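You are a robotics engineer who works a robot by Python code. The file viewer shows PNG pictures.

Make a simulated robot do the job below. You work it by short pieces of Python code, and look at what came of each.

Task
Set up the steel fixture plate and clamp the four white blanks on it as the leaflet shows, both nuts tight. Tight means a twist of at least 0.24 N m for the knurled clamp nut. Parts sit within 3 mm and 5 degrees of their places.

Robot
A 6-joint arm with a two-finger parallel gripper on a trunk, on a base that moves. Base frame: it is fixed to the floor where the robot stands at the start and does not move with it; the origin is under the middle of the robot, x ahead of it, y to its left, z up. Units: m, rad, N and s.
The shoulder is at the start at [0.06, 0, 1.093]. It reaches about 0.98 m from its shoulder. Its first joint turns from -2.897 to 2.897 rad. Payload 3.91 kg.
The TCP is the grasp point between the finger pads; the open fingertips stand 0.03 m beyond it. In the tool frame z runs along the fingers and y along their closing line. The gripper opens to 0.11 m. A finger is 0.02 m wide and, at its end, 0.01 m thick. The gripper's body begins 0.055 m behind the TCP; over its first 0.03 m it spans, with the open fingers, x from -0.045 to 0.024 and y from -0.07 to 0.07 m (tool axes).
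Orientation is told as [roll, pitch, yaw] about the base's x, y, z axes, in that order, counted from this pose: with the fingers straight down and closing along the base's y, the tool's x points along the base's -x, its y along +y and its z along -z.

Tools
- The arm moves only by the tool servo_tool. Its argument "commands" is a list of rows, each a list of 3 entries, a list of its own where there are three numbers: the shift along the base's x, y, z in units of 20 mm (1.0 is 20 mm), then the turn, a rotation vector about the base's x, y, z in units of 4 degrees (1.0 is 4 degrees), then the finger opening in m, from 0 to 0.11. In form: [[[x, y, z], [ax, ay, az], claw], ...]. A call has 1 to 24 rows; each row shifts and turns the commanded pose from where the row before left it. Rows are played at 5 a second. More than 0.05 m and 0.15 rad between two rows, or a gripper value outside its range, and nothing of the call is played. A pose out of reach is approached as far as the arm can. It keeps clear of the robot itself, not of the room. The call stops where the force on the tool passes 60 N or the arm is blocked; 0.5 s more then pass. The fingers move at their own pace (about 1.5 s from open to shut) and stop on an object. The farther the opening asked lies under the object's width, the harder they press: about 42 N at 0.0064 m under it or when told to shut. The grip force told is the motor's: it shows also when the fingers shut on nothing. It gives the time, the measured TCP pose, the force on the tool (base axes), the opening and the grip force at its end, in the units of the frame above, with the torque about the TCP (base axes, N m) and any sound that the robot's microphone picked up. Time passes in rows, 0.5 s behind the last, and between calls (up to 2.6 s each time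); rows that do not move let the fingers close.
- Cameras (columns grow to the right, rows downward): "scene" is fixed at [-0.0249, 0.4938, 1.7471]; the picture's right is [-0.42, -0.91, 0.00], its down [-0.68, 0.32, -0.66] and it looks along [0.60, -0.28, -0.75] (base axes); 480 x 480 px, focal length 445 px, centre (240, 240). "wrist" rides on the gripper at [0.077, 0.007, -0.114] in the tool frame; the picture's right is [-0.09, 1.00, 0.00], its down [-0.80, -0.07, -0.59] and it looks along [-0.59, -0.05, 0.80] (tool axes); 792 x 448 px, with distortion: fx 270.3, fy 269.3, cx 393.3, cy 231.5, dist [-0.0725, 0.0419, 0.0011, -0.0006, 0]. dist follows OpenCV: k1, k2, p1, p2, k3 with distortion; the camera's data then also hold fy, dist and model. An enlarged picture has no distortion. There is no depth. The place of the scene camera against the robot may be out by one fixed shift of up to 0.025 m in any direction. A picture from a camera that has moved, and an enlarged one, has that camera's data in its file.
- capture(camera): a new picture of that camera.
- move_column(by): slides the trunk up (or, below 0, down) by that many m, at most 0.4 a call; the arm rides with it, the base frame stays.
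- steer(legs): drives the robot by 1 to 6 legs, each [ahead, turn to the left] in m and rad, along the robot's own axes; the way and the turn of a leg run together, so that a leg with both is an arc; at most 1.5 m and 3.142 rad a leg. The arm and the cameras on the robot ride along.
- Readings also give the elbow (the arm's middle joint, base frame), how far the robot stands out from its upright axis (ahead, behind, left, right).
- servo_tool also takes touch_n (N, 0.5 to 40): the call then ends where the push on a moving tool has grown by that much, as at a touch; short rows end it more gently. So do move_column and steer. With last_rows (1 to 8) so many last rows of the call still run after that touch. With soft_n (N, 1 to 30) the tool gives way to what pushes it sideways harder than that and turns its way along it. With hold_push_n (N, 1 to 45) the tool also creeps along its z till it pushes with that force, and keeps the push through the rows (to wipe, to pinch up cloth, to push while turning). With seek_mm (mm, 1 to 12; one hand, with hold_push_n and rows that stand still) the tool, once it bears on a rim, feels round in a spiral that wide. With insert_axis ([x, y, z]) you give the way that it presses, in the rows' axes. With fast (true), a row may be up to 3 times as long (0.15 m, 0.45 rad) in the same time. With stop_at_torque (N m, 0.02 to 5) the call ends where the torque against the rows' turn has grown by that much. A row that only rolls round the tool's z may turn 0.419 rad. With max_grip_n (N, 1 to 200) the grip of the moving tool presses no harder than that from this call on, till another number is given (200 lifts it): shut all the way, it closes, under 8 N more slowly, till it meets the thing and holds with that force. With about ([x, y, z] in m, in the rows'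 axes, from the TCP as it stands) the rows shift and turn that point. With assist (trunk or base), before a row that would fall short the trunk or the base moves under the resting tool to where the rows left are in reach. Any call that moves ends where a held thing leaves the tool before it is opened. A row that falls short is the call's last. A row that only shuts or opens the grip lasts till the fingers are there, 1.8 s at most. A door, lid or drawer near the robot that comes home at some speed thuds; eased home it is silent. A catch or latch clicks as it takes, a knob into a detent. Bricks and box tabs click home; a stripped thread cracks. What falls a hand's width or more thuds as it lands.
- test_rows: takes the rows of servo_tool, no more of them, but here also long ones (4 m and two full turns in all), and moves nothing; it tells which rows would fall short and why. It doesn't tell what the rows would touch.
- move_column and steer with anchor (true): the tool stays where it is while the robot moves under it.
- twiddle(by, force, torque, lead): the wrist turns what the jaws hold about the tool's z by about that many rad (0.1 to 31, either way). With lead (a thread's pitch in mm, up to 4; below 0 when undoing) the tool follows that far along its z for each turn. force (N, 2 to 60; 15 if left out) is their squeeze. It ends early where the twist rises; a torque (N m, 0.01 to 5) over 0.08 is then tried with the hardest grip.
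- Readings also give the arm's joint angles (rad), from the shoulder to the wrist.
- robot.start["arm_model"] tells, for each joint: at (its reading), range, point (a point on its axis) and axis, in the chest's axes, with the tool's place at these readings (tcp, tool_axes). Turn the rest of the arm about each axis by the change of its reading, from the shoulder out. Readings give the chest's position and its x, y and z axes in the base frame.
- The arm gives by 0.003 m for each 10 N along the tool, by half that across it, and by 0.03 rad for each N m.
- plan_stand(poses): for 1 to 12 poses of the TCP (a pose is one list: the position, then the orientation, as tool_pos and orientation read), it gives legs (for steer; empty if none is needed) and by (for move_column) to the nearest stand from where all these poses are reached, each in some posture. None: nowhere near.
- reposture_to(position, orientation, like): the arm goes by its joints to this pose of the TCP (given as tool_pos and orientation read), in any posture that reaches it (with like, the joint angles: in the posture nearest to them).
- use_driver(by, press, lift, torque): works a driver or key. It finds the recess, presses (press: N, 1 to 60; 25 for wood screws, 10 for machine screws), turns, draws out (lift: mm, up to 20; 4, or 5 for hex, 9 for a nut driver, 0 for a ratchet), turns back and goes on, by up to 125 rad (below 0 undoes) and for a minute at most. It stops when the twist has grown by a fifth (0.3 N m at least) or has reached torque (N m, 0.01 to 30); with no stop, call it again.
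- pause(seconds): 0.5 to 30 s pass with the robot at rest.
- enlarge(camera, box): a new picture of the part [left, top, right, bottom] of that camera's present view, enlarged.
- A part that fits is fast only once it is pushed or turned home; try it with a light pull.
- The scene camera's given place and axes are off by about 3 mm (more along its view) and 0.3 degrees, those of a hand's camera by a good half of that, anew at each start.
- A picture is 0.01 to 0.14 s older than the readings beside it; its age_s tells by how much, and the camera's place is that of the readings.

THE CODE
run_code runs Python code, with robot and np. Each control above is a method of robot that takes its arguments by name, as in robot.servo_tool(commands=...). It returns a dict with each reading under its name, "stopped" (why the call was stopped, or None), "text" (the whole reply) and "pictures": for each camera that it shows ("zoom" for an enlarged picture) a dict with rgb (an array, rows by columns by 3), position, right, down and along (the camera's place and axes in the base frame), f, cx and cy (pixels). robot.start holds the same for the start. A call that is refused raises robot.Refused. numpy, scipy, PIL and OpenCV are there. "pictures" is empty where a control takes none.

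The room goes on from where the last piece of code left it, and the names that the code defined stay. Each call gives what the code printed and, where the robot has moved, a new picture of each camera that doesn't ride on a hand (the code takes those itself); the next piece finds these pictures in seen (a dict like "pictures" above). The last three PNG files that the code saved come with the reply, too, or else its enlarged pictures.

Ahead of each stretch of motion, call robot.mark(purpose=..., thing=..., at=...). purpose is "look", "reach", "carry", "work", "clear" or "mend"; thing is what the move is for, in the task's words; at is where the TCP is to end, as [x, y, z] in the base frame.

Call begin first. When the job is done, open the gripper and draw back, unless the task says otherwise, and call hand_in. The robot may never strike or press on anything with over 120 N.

Request:
begin()

```text
The code runs in /workdir/runs/start0.
t: 0.0
tool_pos: [0.4674, -0.1634, 1.2144]
orientation: [-0.001, 0.0, 0.0]
force: [-0.2, -0.2, 0.0]
wrist_torque: [0.01, 0.03, 0.02]
gripper_width: 0.11
grip_force: 0.1
joint angles: [0.382, 0.089, 0.0, 1.768, 0.0, 1.285, -0.382]
elbow: [0.1311, -0.0275, 1.4874]
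trunk travel left (down, up): [-0.518, 0.092]
robot x, y, heading: [-0.0011, -0.0008, 0.001]
stands out: [0.518, 0.26, 0.263, 0.263]
chest position: [0.0001, -0.0002, 1.0932]
chest axes: [[1.0, 0.0, -0.0001], [0.0, 1.0, 0.0], [0.0001, 0.0, 1.0]]
at 0 s; pictures: scene
```

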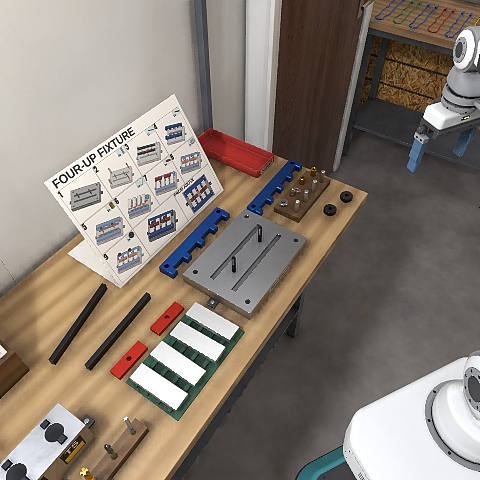

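```python
import numpy as np
from PIL import Image
print(robot.start.keys())
print(robot.start['arm_model'])
print({k:v for k,v in robot.start['pictures']['scene'].items() if k!='rgb'})
def zoom(cam, box, name):
    r = robot.enlarge(camera=cam, box=box)
    p = r['pictures']['zoom']
    Image.fromarray(p['rgb']).save(name)
    return p
p = zoom('scene',[40,85,230,295],'z1.png'); print(p['rgb'].shape)
p = zoom('scene',[150,140,370,330],'z2.png')
p = zoom('scene',[0,270,260,480],'z3.png')
```

```text
dict_keys(['stopped', 'text', 't', 'tool_pos', 'orientation', 'force', 'wrist_torque', 'gripper_width', 'grip_force', 'joint angles', 'elbow', 'trunk travel left (down, up)', 'robot x, y, heading', 'stands out', 'chest position', 'chest axes', 'pictures', 'arm_model'])
{'at': [0.38135, 0.08971, 0.0, 1.76784, 0.0, 1.28386, -0.38135], 'range': [[-2.86234, 2.86234], [-1.46608, 2.05949], [0.0, 0.0], [0.03491, 2.56563], [-2.86234, 2.86234], [-2.00713, 2.00713], [-3.00197, 3.00197]], 'point': [[0.0599, 0.0, -0.1598], [0.0599, 0.0, 0.0002], [0.0699, -0.004, 0.1197], [0.1281, -0.0274, 0.3952], [0.2434, -0.0736, 0.3979], [0.4674, -0.1635, 0.3268], [0.4674, -0.1635, 0.2568]], 'axis': [[0.0001, 0.0, -1.0], [0.3723, 0.9281, 0.0], [0.0, 0.0, 0.0], [0.3723, 0.9281, 0.0], [0.8902, -0.357, -0.2829], [0.3722, 0.9281, 0.0], [0.0001, -0.0001, -1.0]], 'slides': [False, False, False, False, False, False, False], 'tcp': [0.4674, -0.1635, 0.1218], 'tool_axes': [[-1.0, 0.0, -0.0001], [0.0, 1.0, -0.0001], [0.0001, -0.0001, -1.0]]}
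{'position': array([-0.0249,  0.4938,  1.7471]), 'right': array([-0.4205, -0.9073,  0.    ]), 'down': array([-0.6843,  0.3171, -0.6567]), 'along': array([ 0.5958, -0.2761, -0.7542]), 'f': 444.9, 'cx': 240.0, 'cy': 240.0, 'age_s': 0.048}
(480, 480, 3)
at 0 s; pictures: z1.png, z2.png, z3.png
```

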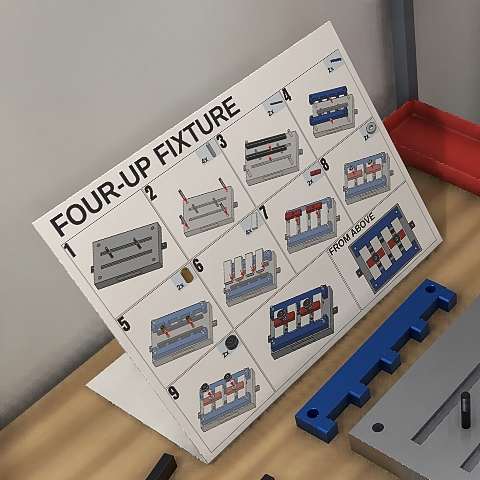

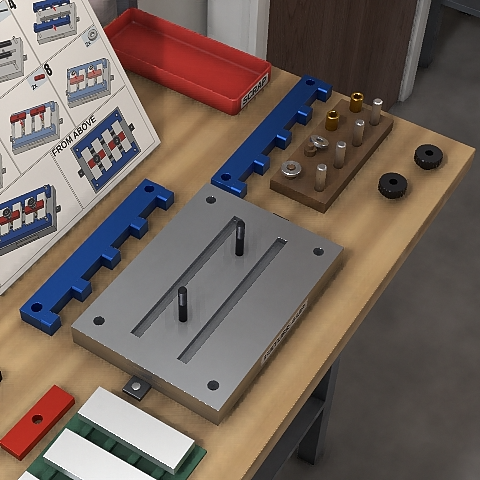

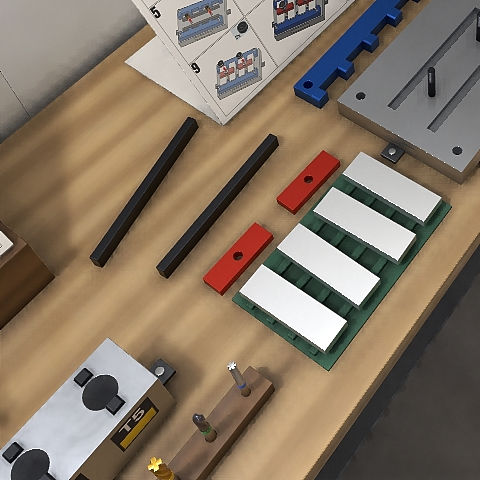

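```python
import cv2
S0 = robot.start['pictures']['scene']
def zbig(cam, box, name, size=900):
    r = robot.enlarge(camera=cam, box=box)
    p = r['pictures']['zoom']
    im = Image.fromarray(p['rgb'])
    w,h = im.size
    im.resize((size,int(size*h/w)),Image.LANCZOS).save(name)
    return p
p=zbig('scene',[60,145,140,225],'z1.png')
print({k:v for k,v in p.items() if k!='rgb'})
p=zbig('scene',[125,100,205,180],'z2.png')
p=zbig('scene',[85,195,165,275],'z3.png')
```

```text
{'position': array([-0.0249,  0.4938,  1.7471]), 'right': array([-0.4205, -0.9073,  0.    ]), 'down': array([-0.6843,  0.3171, -0.6567]), 'along': array([ 0.5958, -0.2761, -0.7542]), 'f': 2669.6, 'cx': 1080.0, 'cy': 570.0, 'age_s': 0.048}
at 0 s; pictures: z1.png, z2.png, z3.png
```

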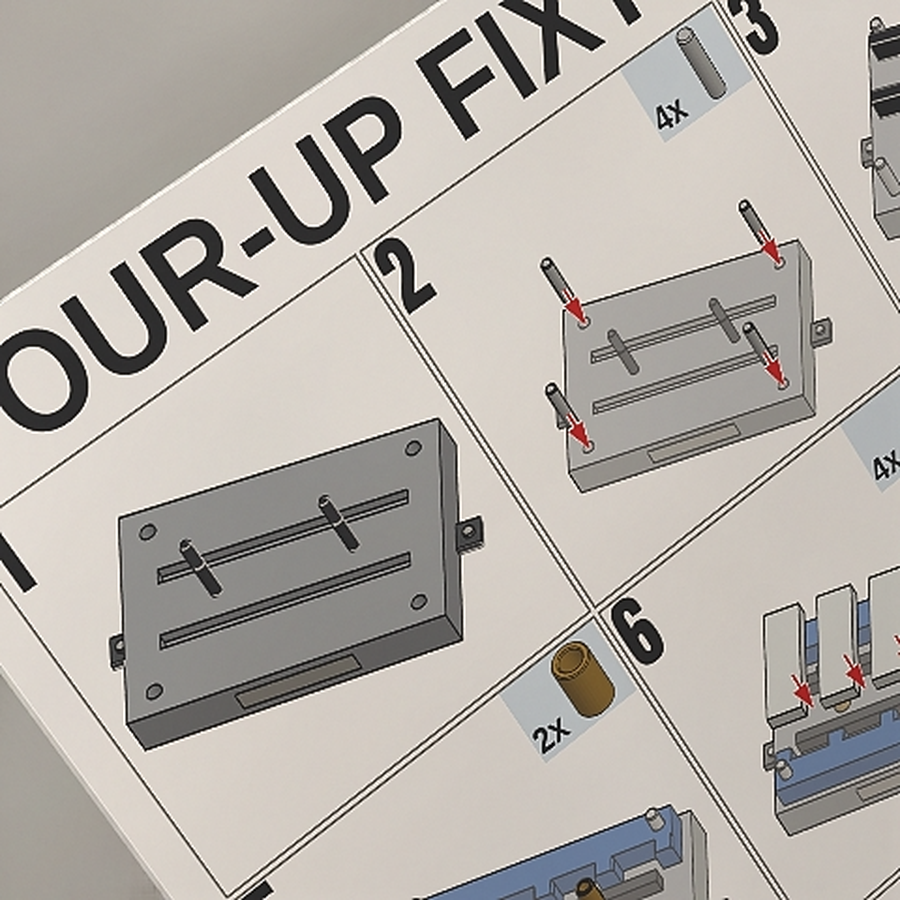

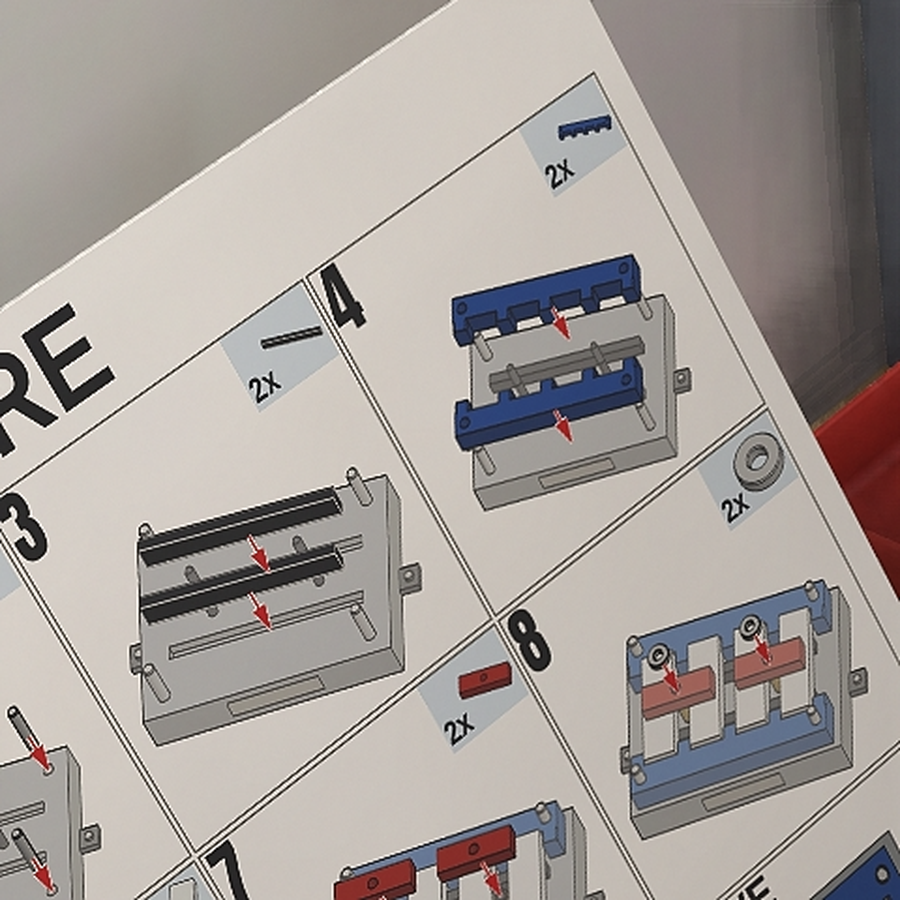

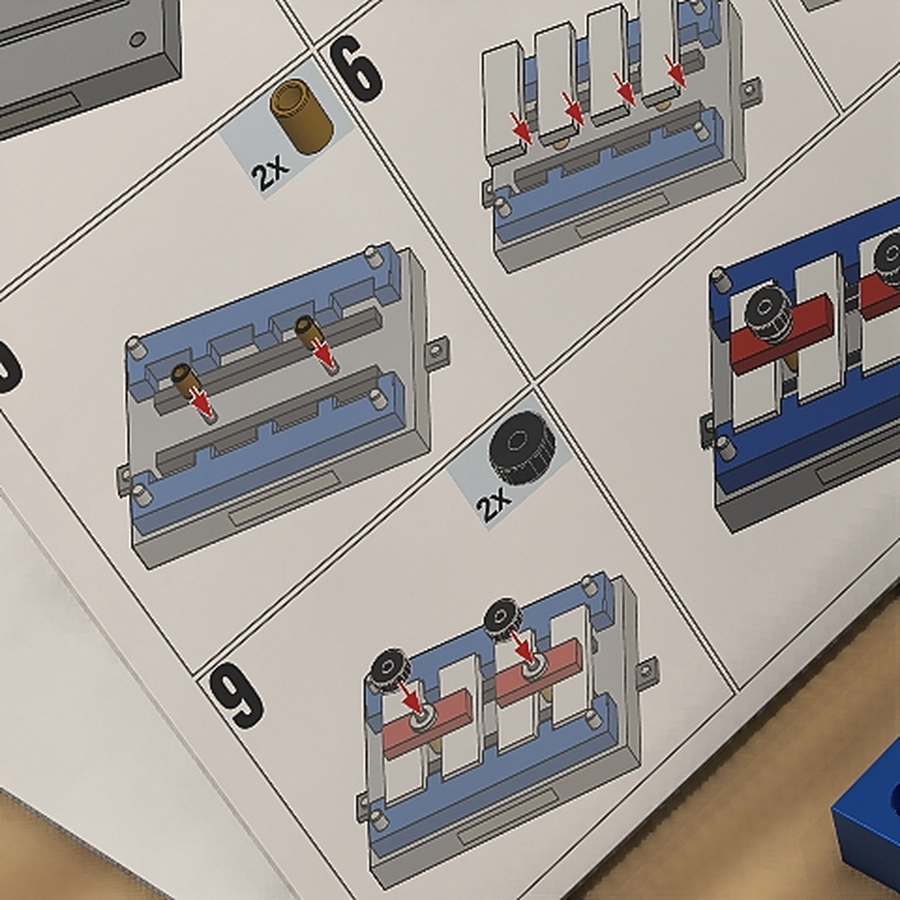

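```python
p=zbig('scene',[140,145,220,225],'z1.png')
p=zbig('scene',[120,180,200,260],'z2.png')
p=zbig('scene',[265,155,345,235],'z3.png')
```

```text
at 0 s; pictures: z1.png, z2.png, z3.png
```

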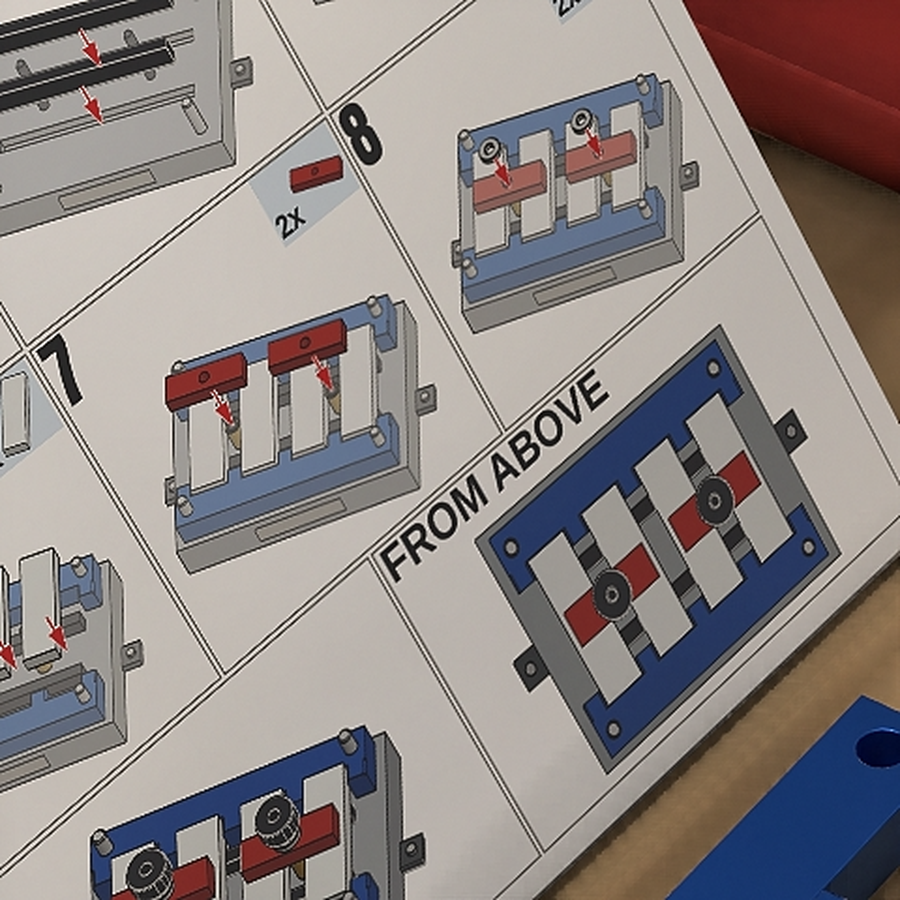

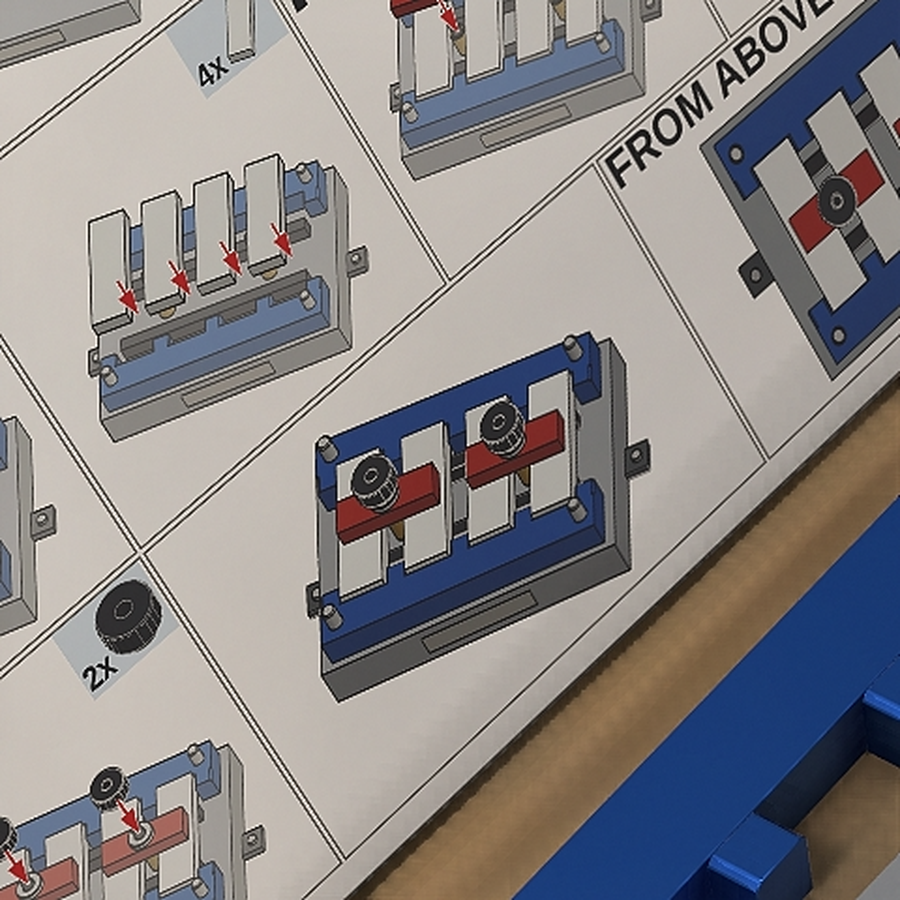

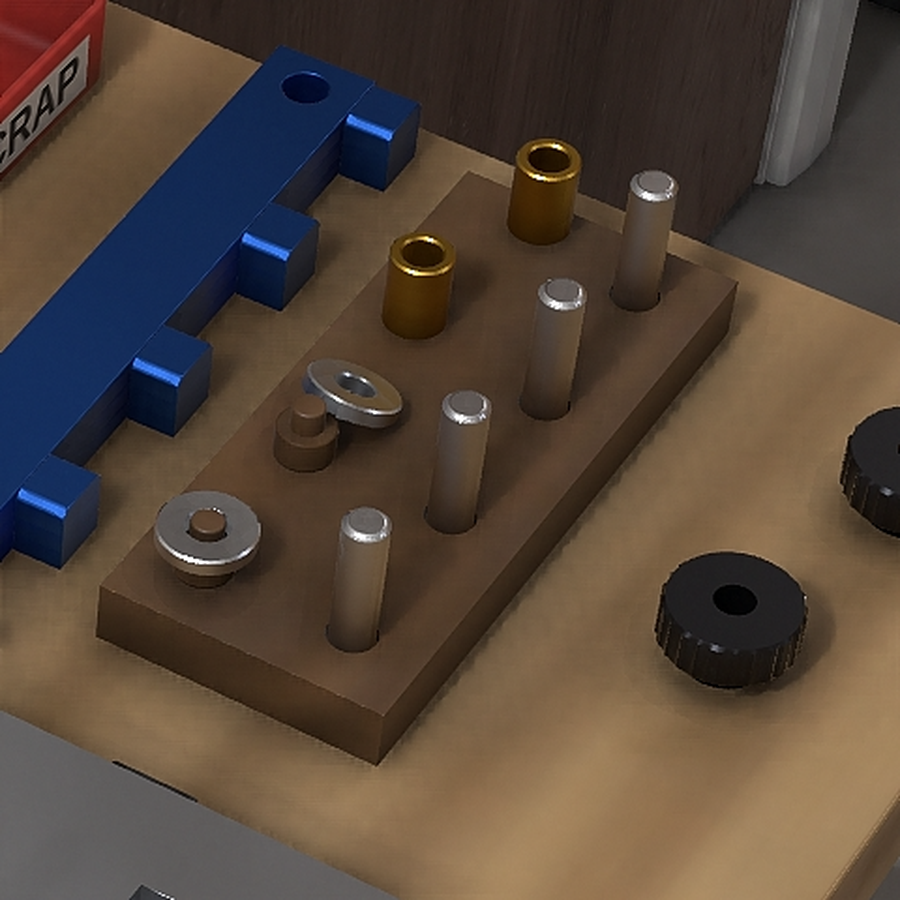

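```python
p=zbig('scene',[180,200,310,330],'z1.png',1000)
p=zbig('scene',[105,290,255,440],'z2.png',1000)
r=robot.capture(camera='wrist'); W0=r['pictures']['wrist']
print({k:v for k,v in W0.items() if k!='rgb'})
Image.fromarray(W0['rgb']).save('z3.png')
```

```text
{'position': array([ 0.3909, -0.1573,  1.3293]), 'right': array([ 8.87e-02,  9.96e-01, -7.00e-04]), 'down': array([ 0.7997, -0.0708,  0.5962]), 'along': array([ 0.5938, -0.0534, -0.8028]), 'f': 270.3, 'cx': 393.3, 'cy': 231.5, 'fy': 269.3, 'dist': array([-0.0725,  0.0419,  0.0011, -0.0006,  0.    ]), 'model': 'radial', 'age_s': 0.028}
at 0 s; pictures: z1.png, z2.png, z3.png
```

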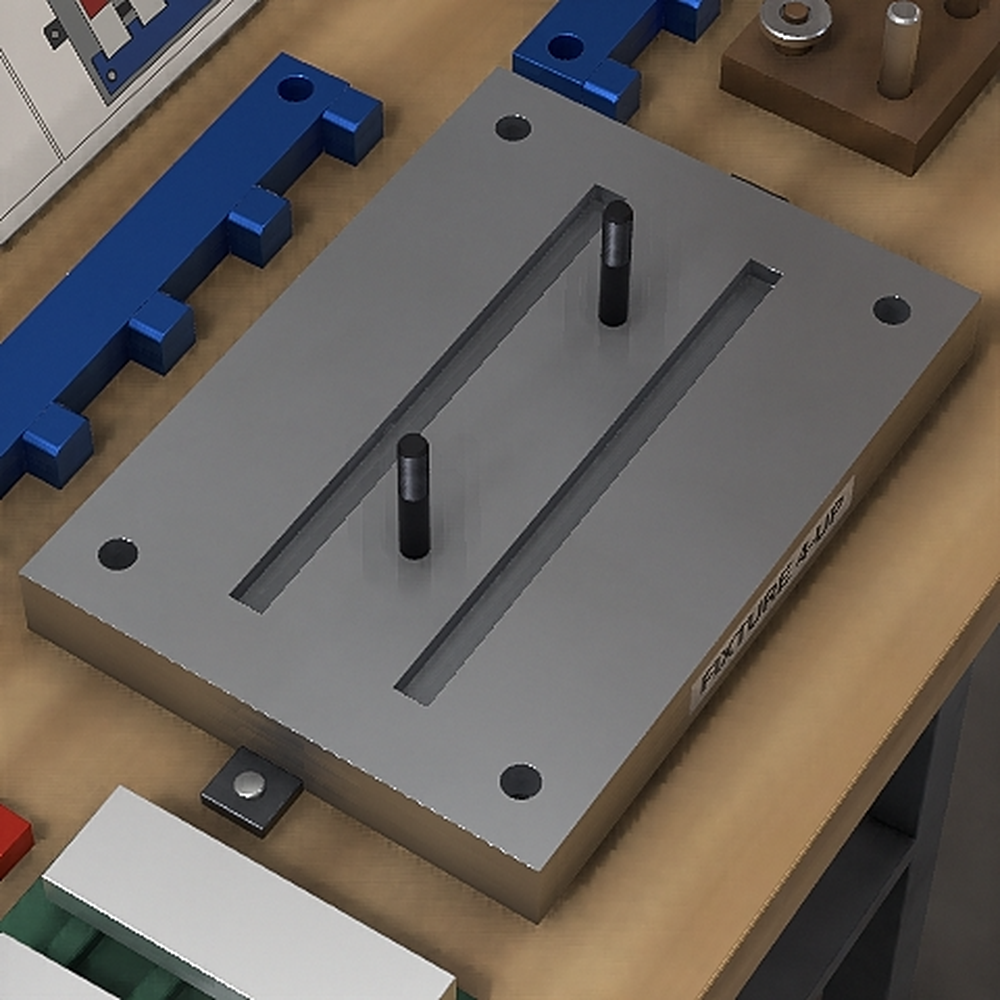

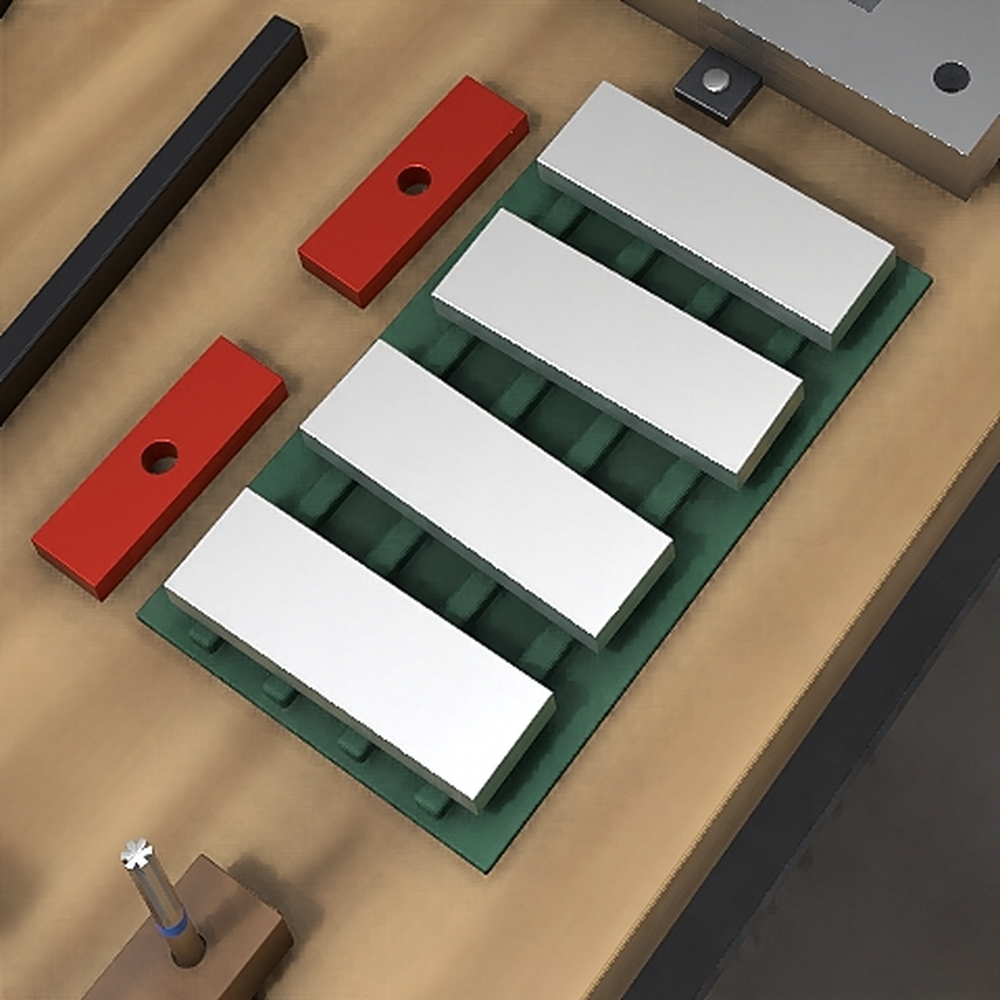

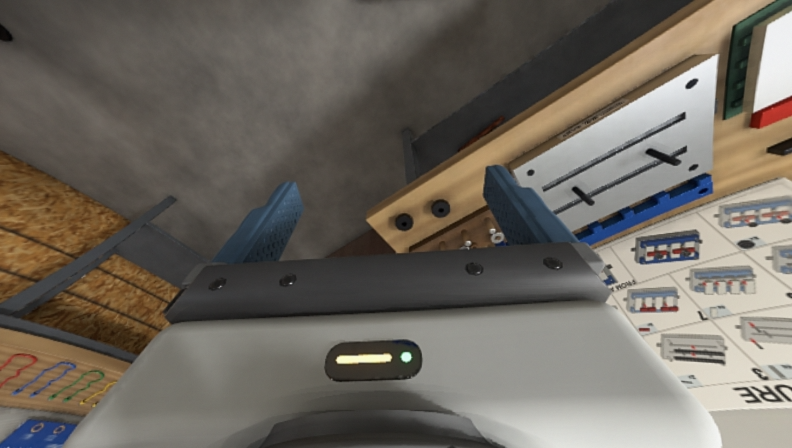

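```python
import pickle
Z={}
def zs(key, cam, box, size=1000, name=None):
    r = robot.enlarge(camera=cam, box=box)
    p = dict(r['pictures']['zoom'])
    im = Image.fromarray(p['rgb']); w,h = im.size
    s = size/w
    big = im.resize((size,int(round(h*s))),Image.BICUBIC)
    q = dict(p); q['rgb']=np.array(big); q['raw']=p
    q['f']=p['f']*s; q['cx']=p['cx']*s; q['cy']=p['cy']*s
    if 'fy' in p: q['fy']=p['fy']*s
    Z[key]=q
    big.save(name or key+'.png')
    return q
q=zs('w0a','wrist',[500,40,730,200]); print({k:v for k,v in q['raw'].items() if k!='rgb'}, q['raw']['rgb'].shape)
q=zs('w0b','wrist',[360,170,520,260]); print({k:v for k,v in q['raw'].items() if k!='rgb'}, q['raw']['rgb'].shape)
q=zs('s0a','scene',[180,200,310,330]); print({k:v for k,v in q['raw'].items() if k!='rgb'}, q['raw']['rgb'].shape)
```

```text
{'position': array([ 0.3909, -0.1573,  1.3293]), 'right': array([ 8.87e-02,  9.96e-01, -7.00e-04]), 'down': array([ 0.7997, -0.0708,  0.5962]), 'along': array([ 0.5938, -0.0534, -0.8028]), 'f': 724.5, 'cx': -205.1, 'cy': 532.9, 'age_s': 0.028} (447, 792, 3)
{'position': array([ 0.3909, -0.1573,  1.3293]), 'right': array([ 8.87e-02,  9.96e-01, -7.00e-04]), 'down': array([ 0.7997, -0.0708,  0.5962]), 'along': array([ 0.5938, -0.0534, -0.8028]), 'f': 1314.9, 'cx': 163.5, 'cy': 305.8, 'age_s': 0.028} (447, 792, 3)
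{'position': array([-0.0249,  0.4938,  1.7471]), 'right': array([-0.4205, -0.9073,  0.    ]), 'down': array([-0.6843,  0.3171, -0.6567]), 'along': array([ 0.5958, -0.2761, -0.7542]), 'f': 1642.8, 'cx': 221.5, 'cy': 147.7, 'age_s': 0.048} (480, 480, 3)
at 0 s; pictures: w0a.png, w0b.png, s0a.png
```

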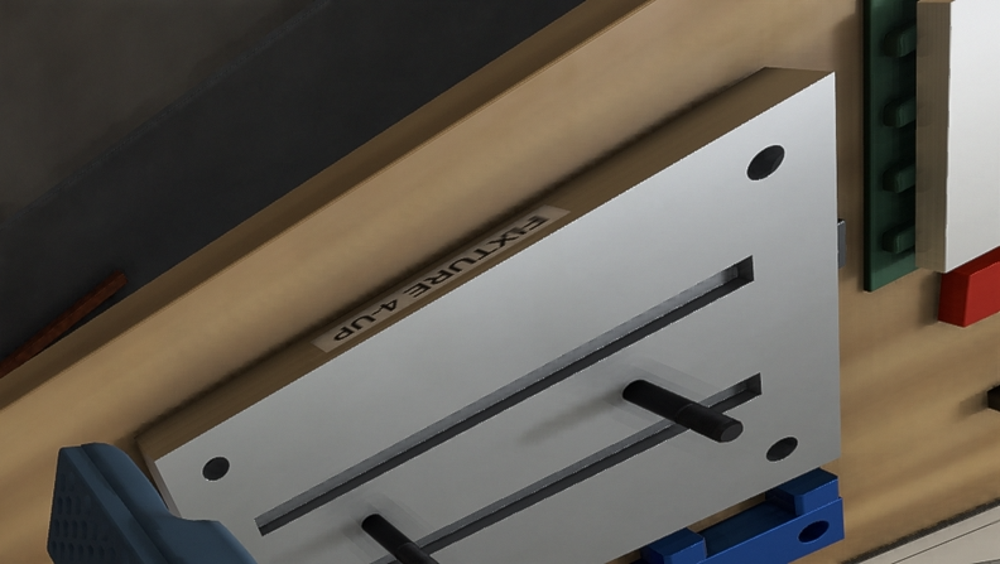

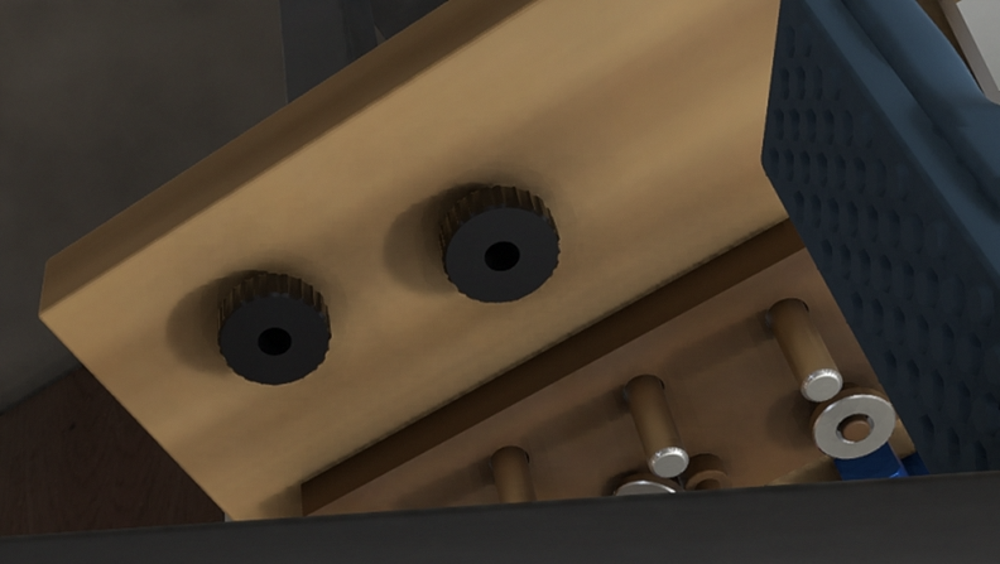

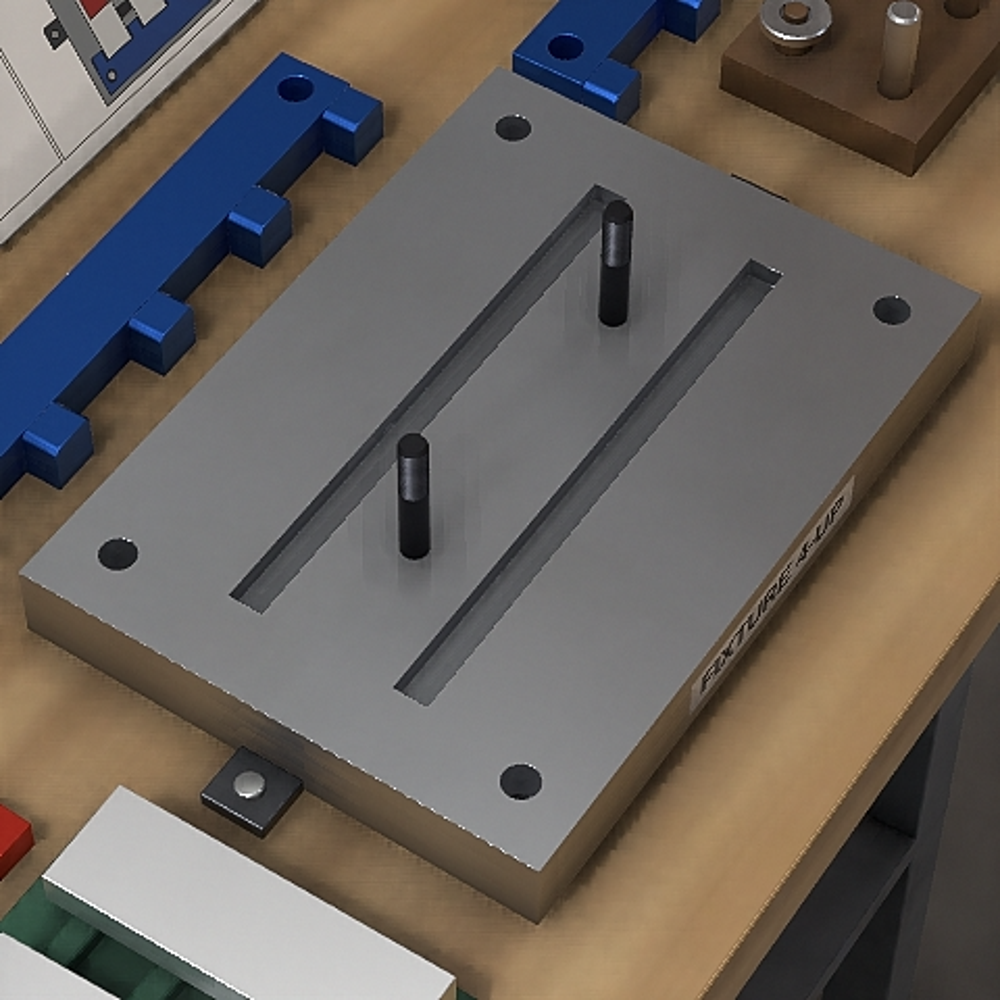

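```python
from scipy.optimize import least_squares
from scipy.spatial.transform import Rotation as Rot
np.set_printoptions(precision=4,suppress=True,linewidth=160)
def ray(q,u,v):
    if 'dist' in q and q.get('dist') is not None:
        K=np.array([[q['f'],0,q['cx']],[0,q['fy'],q['cy']],[0,0,1]])
        x,y=cv2.undistortPoints(np.array([[[u,v]]],float),K,np.array(q['dist']))[0,0]
    else:
        x=(u-q['cx'])/q['f']; y=(v-q['cy'])/q.get('fy',q['f'])
    d=np.array(q['along'])+x*np.array(q['right'])+y*np.array(q['down'])
    return np.array(q['position'],float), d/np.linalg.norm(d)
def onz(q,u,v,z,shift=np.zeros(3)):
    o,d=ray(q,u,v); o=o+shift
    return o+d*(z-o[2])/d[2]
def proj(q,P,shift=np.zeros(3)):
    d=np.asarray(P,float)-(np.array(q['position'])+shift)
    zc=d@np.array(q['along'])
    return np.stack([q['cx']+q['f']*(d@np.array(q['right']))/zc, q['cy']+q.get('fy',q['f'])*(d@np.array(q['down']))/zc],-1)
def tri(rays):
    A=np.zeros((3,3));b=np.zeros(3)
    for o,d in rays:
        M=np.eye(3)-np.outer(d,d);A+=M;b+=M@o
    P=np.linalg.solve(A,b)
    return P,[np.linalg.norm(np.cross(P-o,d)) for o,d in rays]
q=zs('s0b','scene',[280,160,360,240])
pairs={'hFL':(('s0a',520,781),('w0a',765,162)),'hBL':(('s0a',117,553),('w0a',782,449)),'hFR':(('s0a',891,310),('w0a',216,468)),
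'cFL':(('s0a',541,871),('w0a',834,72)),'cFR':(('s0a',981,294),('w0a',155,460)),'cBL':(('s0a',19,574),('w0a',840,457)),
'studL':(('s0a',412,445),('w0a',730,431)),'pin1':(('s0a',904,12),('w0b',822,385)),'w1':(('s0a',796,12),('w0b',855,428))}
for k,(a,b) in pairs.items():
    print(k,tri([ray(Z[a[0]],*a[1:]),ray(Z[b[0]],*b[1:])]))
```

```text
hFL (array([0.4755, 0.248 , 0.9056]), [np.float64(0.0075970867854054935), np.float64(0.007597086785405439)])
hBL (array([0.6033, 0.324 , 0.907 ]), [np.float64(0.0085943700898423), np.float64(0.008594370089842311)])
hFR (array([0.5917, 0.0573, 0.9031]), [np.float64(0.008118096336176713), np.float64(0.008118096336176555)])
cFL (array([0.4453, 0.2562, 0.9062]), [np.float64(0.007864488246248143), np.float64(0.007864488246248183)])
cFR (array([0.5853, 0.0269, 0.9027]), [np.float64(0.007855764448031382), np.float64(0.007855764448031443)])
cBL (array([0.6094, 0.354 , 0.9068]), [np.float64(0.009269513271988057), np.float64(0.009269513271987771)])
studL (array([0.5669, 0.2401, 0.957 ]), [np.float64(0.008422863312244776), np.float64(0.00842286331224475)])
pin1 (array([ 0.6915, -0.0027,  0.929 ]), [np.float64(0.009037183684561505), np.float64(0.009037183684561537)])
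w1 (array([0.7264, 0.0186, 0.9072]), [np.float64(0.009164985929893042), np.float64(0.009164985929893106)])
at 0 s; pictures: s0b.png
```

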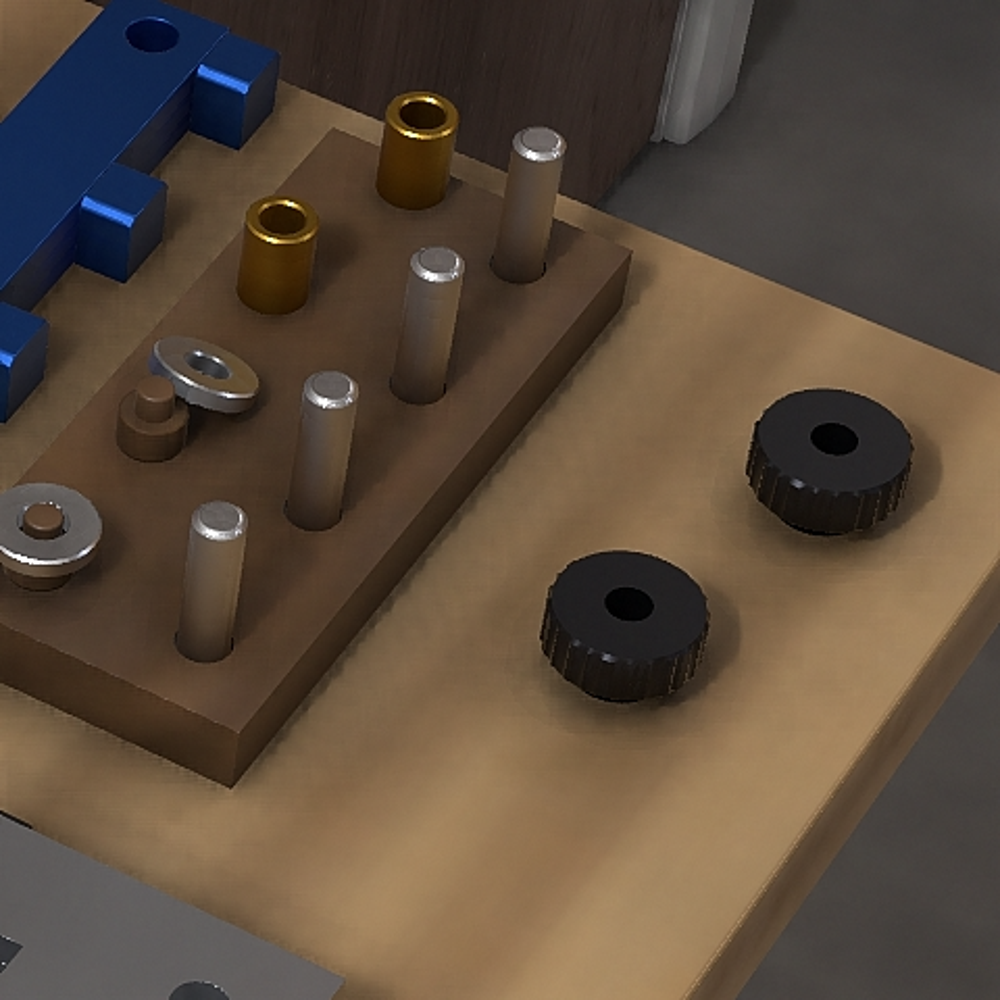

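```python
q=zs('s0f','scene',[400,100,480,180])
q=zs('s0p','scene',[40,270,170,400])
q=zs('s0c','scene',[150,150,310,310])
```

```text
at 0 s; pictures: s0f.png, s0p.png, s0c.png
```

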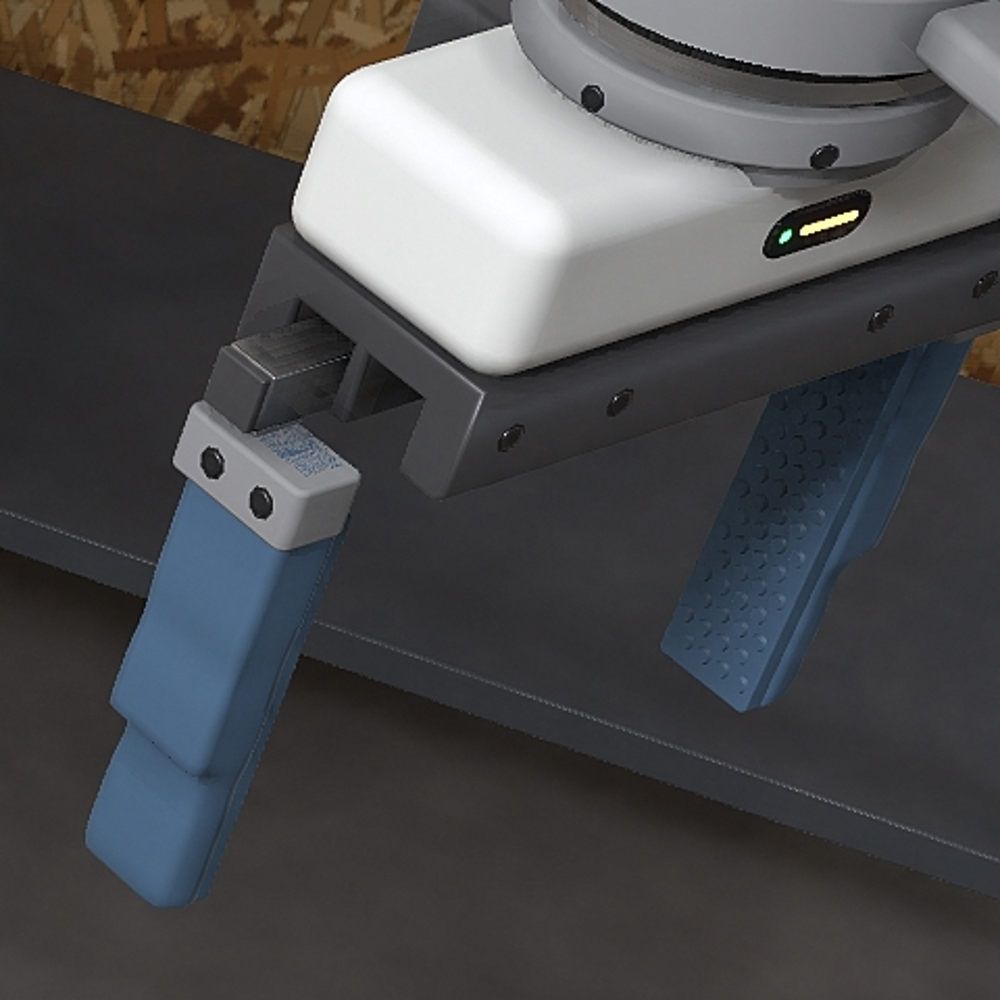

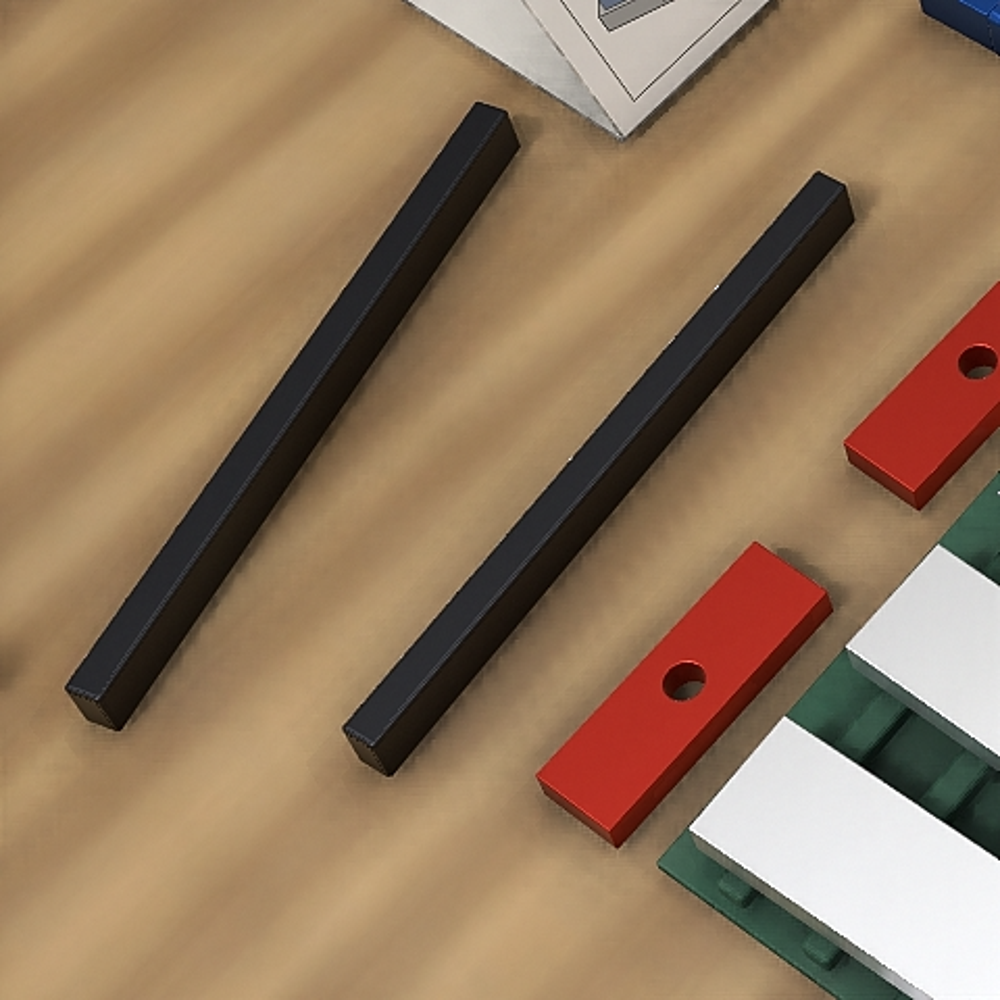

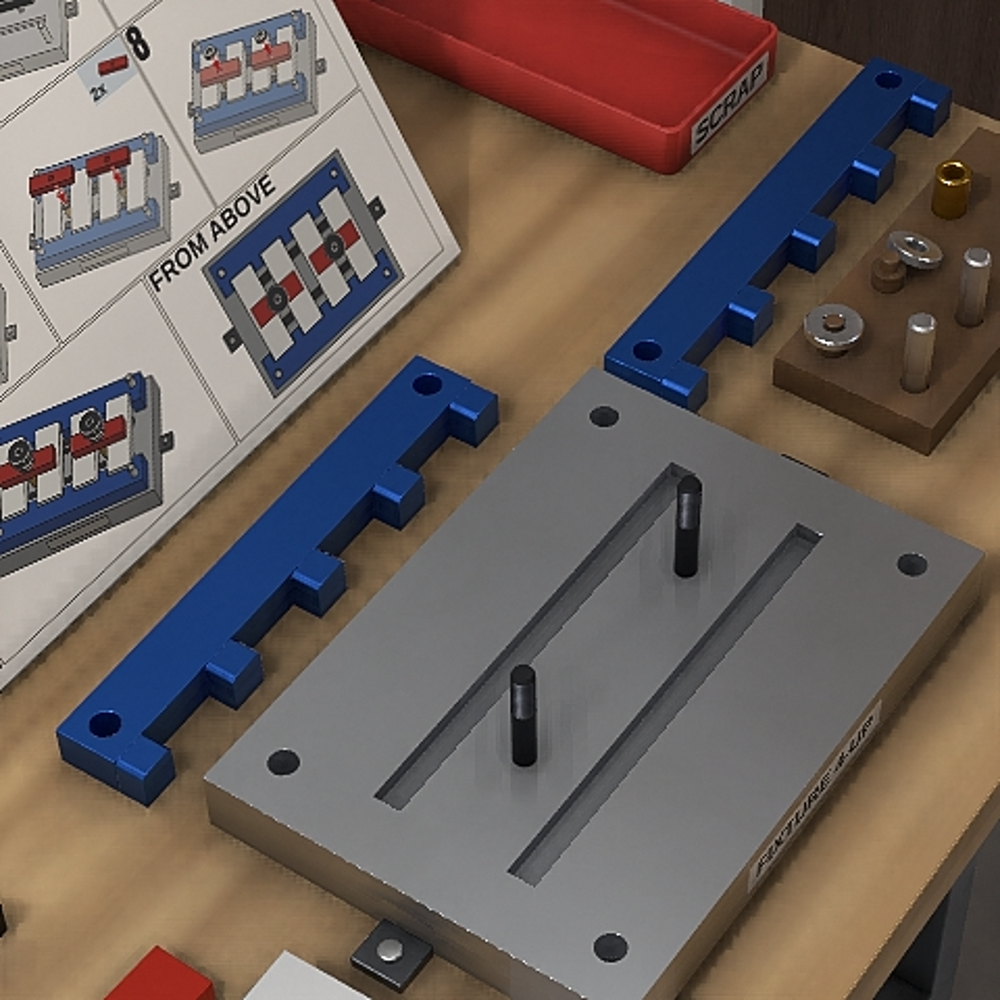

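```python
tp=np.array(robot.start['tool_pos'])
# right finger inner face tip corners
F=[(tp+[0.01,-0.055,-0.03],(660,650)),(tp+[-0.01,-0.055,-0.03],(745,714))]
pairs['n1']=(('s0b',630,604),('w0b',502,256)); pairs['n2']=(('s0b',834,438),('w0b',274,341)); pairs['pin2']=(('s0b',330,387),('w0b',669,463))
def res(x):
    out=[]
    for k,(a,b) in pairs.items():
        o1,d1=ray(Z[a[0]],*a[1:]);o2,d2=ray(Z[b[0]],*b[1:]);n=np.cross(d1,d2);n/=np.linalg.norm(n)
        out.append((o1+x-o2)@n)
    for P,uv in F:
        o,d=ray(Z['s0f'],*uv); out+=list(np.cross(P-o-x,d))
    return np.array(out)
s=least_squares(res,np.zeros(3)); SH=s.x; print(SH, s.fun*1000)
PT={}
for k,(a,b) in pairs.items():
    o,d=ray(Z[a[0]],*a[1:]); PT[k]=tri([(o+SH,d),ray(Z[b[0]],*b[1:])])[0]; print(k,PT[k])
print(np.linalg.norm(PT['hFL']-PT['hFR']),np.linalg.norm(PT['hFL']-PT['hBL']),np.linalg.norm(PT['cFL']-PT['cFR']),np.linalg.norm(PT['cFL']-PT['cBL']))
```

```text
[0.0079 0.0069 0.0179] [ 1.0913  0.2813  0.7625  0.2241  1.1409 -1.0275  0.534  -0.2803 -0.4653 -0.2615  0.076  -0.3567  0.2416  0.8402 -0.8349 -0.2001  0.3083 -0.5454]
hFL [0.4825 0.2498 0.9095]
hBL [0.6116 0.3277 0.9097]
hFR [0.5983 0.0583 0.9085]
cFL [0.4522 0.2578 0.9101]
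cFR [0.5915 0.0278 0.9086]
cBL [0.6179 0.3582 0.9093]
studL [0.5747 0.2428 0.9605]
pin1 [ 0.6997 -0.0014  0.9328]
w1 [0.7354 0.0201 0.9104]
n1 [ 0.6686 -0.0916  0.8976]
n2 [ 0.6951 -0.1631  0.8966]
pin2 [ 0.726  -0.0444  0.9327]
0.2237668524959331 0.15080636977182765 0.2689287153263073 0.19374585430372784
at 0 s; pictures: none, as the robot has not moved
```

```python
def sz(k,u,v,z): return onz(Z[k],u,v,z,SH)
def vh(k,uv_top,uv_bot,ztop,shift=None):
    shift=SH if shift is None else shift
    P=onz(Z[k],*uv_top,ztop,shift)
    s=least_squares(lambda h: proj(Z[k],P-[0,0,h[0]],shift)-uv_bot,[0.01]); return s.x[0]
zt=0.909
print('plate h',vh('s0a',(541,871),(539,924),zt),vh('s0a',(19,574),(27,627),zt))
zb=0.879
H={k:sz('s0a',*uv,zt) for k,uv in dict(FL=(520,781),BL=(117,553),FR=(891,310),BR=(513,127)).items()}
C=np.mean(list(H.values()),0); l=(H['FL']+H['BL']-H['FR']-H['BR']); l/=np.linalg.norm(l); a=np.array([l[1],-l[0],0]); print(C,a,np.degrees(np.arctan2(a[1],a[0])))
def pl(P): return np.array([(P-C)@a,(P-C)@l,P[2]])
for k in H: print(k,pl(H[k]))
for n,uv in dict(s1=(229,596),s2=(263,614),s3=(597,184),s4=(393,687),s5=(428,707),s6=(751,259),s7=(784,274),stL=(415,548),stR=(613,316)).items(): print(n,pl(sz('s0a',*uv,zt)))
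print('comb h',vh('s0c',(57,729),(61,761),0.899))
for n,uv in dict(c1L=(104,724),c1R=(426,384),c2L=(647,350),c2R=(887,79),c1a=(57,729),c1b=(416,355),t=(145,772),t2=(174,752)).items(): print(n,pl(sz('s0c',*uv,0.899)),sz('s0c',*uv,0.899))
print('par h',vh('s0p',(372,743),(390,777),0.899))
for n,uv in dict(p1a=(66,687),p1b=(100,697),p1c=(476,101),p1d=(507,111),p2a=(343,729),p2b=(372,743),p2c=(818,171),p2d=(846,184)).items(): print(n,pl(sz('s0p',*uv,0.899)),sz('s0p',*uv,0.899))
for n,uv in dict(st1=(684,680),st2=(978,361),a=(536,775),b=(610,824),c=(755,541)).items(): print(n,pl(sz('s0p',*uv,0.891)))
print('strap h',vh('s0p',(610,824),(619,848),0.891))
for k in ['pin1','pin2','w1','n1','n2']: print(k,pl(PT[k]))
print('bench edge', pl(sz('s0a',1000,560,zb)),pl(sz('s0a',660,1000,zb)))
print('leaflet base', pl(sz('s0p',620,138,zb)),pl(sz('s0c',461,250,zb)))
print('robot',pl(np.zeros(3)))
```

```text
plate h 0.02945293878549725 0.027985411240368085
[0.6053 0.193  0.909 ] [0.8571 0.5152 0.    ] 31.00809121002637
FL [-0.0753  0.1115  0.909 ]
BL [0.0753 0.1118 0.909 ]
FR [-0.0752 -0.1116  0.909 ]
BR [ 0.0752 -0.1116  0.909 ]
s1 [0.0364 0.1055 0.909 ]
s2 [0.0237 0.1051 0.909 ]
s3 [ 0.0364 -0.1051  0.909 ]
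s4 [-0.0249  0.1049  0.909 ]
s5 [-0.0378  0.105   0.909 ]
s6 [-0.0251 -0.1051  0.909 ]
s7 [-0.0377 -0.1055  0.909 ]
stL [-0.0006  0.058   0.909 ]
stR [-0.0003 -0.0577  0.909 ]
comb h 0.020358520308279504
c1L [0.1501 0.131  0.899 ] [0.6665 0.3826 0.899 ]
c1R [ 0.1556 -0.092   0.899 ] [0.7861 0.1943 0.899 ]
c2L [ 0.0871 -0.1639  0.899 ] [0.7645 0.0974 0.899 ]
c2R [ 0.0925 -0.3866  0.899 ] [ 0.8837 -0.0908  0.899 ]
c1a [0.1638 0.1432 0.899 ] [0.6719 0.4001 0.899 ]
c1b [ 0.1699 -0.1041  0.899 ] [0.8045 0.1913 0.899 ]
t [0.1217 0.1401 0.899 ] [0.6374 0.3757 0.899 ]
t2 [0.1186 0.1262 0.899 ] [0.6419 0.3622 0.899 ]
par h 0.02052660015432051
p1a [0.194  0.4589 0.899 ] [0.5352 0.6862 0.899 ]
p1b [0.184  0.4557 0.899 ] [0.5283 0.6783 0.899 ]
p1c [0.2439 0.2573 0.899 ] [0.6818 0.5392 0.899 ]
p1d [0.2332 0.2546 0.899 ] [0.674  0.5314 0.899 ]
p2a [0.1225 0.4252 0.899 ] [0.4913 0.6205 0.899 ]
p2b [0.113  0.4236 0.899 ] [0.484  0.6142 0.899 ]
p2c [0.1387 0.2175 0.899 ] [0.6122 0.4509 0.899 ]
p2d [0.1285 0.2163 0.899 ] [0.604  0.4445 0.899 ]
st1 [0.0602 0.3611 0.891 ]
st2 [0.059  0.2382 0.891 ]
a [0.0741 0.4037 0.891 ]
b [0.0478 0.4026 0.891 ]
c [0.0731 0.3186 0.891 ]
strap h 0.014607420070422884
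pin1 [-0.0193 -0.2153  0.9328]
pin2 [-0.0188 -0.2656  0.9327]
w1 [ 0.0224 -0.2152  0.9104]
n1 [-0.0923 -0.2765  0.8976]
n2 [-0.1065 -0.3514  0.8966]
bench edge [-0.1464 -0.0623  0.879 ] [-0.1404  0.135   0.879 ]
leaflet base [0.2104 0.2345 0.879 ] [ 0.2061 -0.1882  0.879 ]
robot [-0.6182  0.1464  0.    ]
at 0 s; pictures: none, as the robot has not moved
```

```python
q=zs('s0r','scene',[280,300,480,480],800)
YAW=np.arctan2(a[1],a[0])
def W(aa,ll,z): P=C+aa*a+ll*l; return np.array([P[0],P[1],z])
for uv in [(345,440),(358,410),(460,358)]:
    for z in (0.85,0.93): print(uv,z,onz(S0,*uv,z,SH),pl(onz(S0,*uv,z,SH)))
poses=[list(W(0.214,0.357,0.915))+[0,0,YAW+1.57],list(W(0.214,0.357,1.0))+[0,0,YAW+1.57],list(W(0.09,-0.275,0.915))+[0,0,YAW-1.57],list(W(0.022,-0.366,1.0))+[0,0,YAW],list(W(-0.075,0.11,0.95))+[0,0,YAW],list(W(-0.075,0,0.95))+[0,0,YAW+1.57],list(W(0.15,0.02,0.915))+[0,0,YAW+1.57]]
print(robot.plan_stand(poses=[[float(x) for x in p] for p in poses]))
```

```text
(345, 440) 0.85 [0.1477 0.1976 0.85  ] [-0.3899  0.2397  0.85  ]
(345, 440) 0.93 [0.1333 0.2241 0.93  ] [-0.3886  0.2698  0.93  ]
(358, 410) 0.85 [0.1858 0.1406 0.85  ] [-0.3866  0.1712  0.85  ]
(358, 410) 0.93 [0.168  0.1721 0.93  ] [-0.3856  0.2074  0.93  ]
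(460, 358) 0.85 [ 0.1864 -0.1307  0.85  ] [-0.5259 -0.0616  0.85  ]
(460, 358) 0.93 [ 0.1686 -0.0755  0.93  ] [-0.5127 -0.0051  0.93  ]
{'stopped': None, 'text': 'legs: [[0.0, 0.321], [0.2372, 0.0], [0.0, -0.059]]\nby: -0.1', 'legs': [[0.0, 0.321], [0.2372, 0.0], [0.0, -0.059]], 'by': -0.1, 'pictures': {}}
at 0 s; pictures: scene, s0r.png
```

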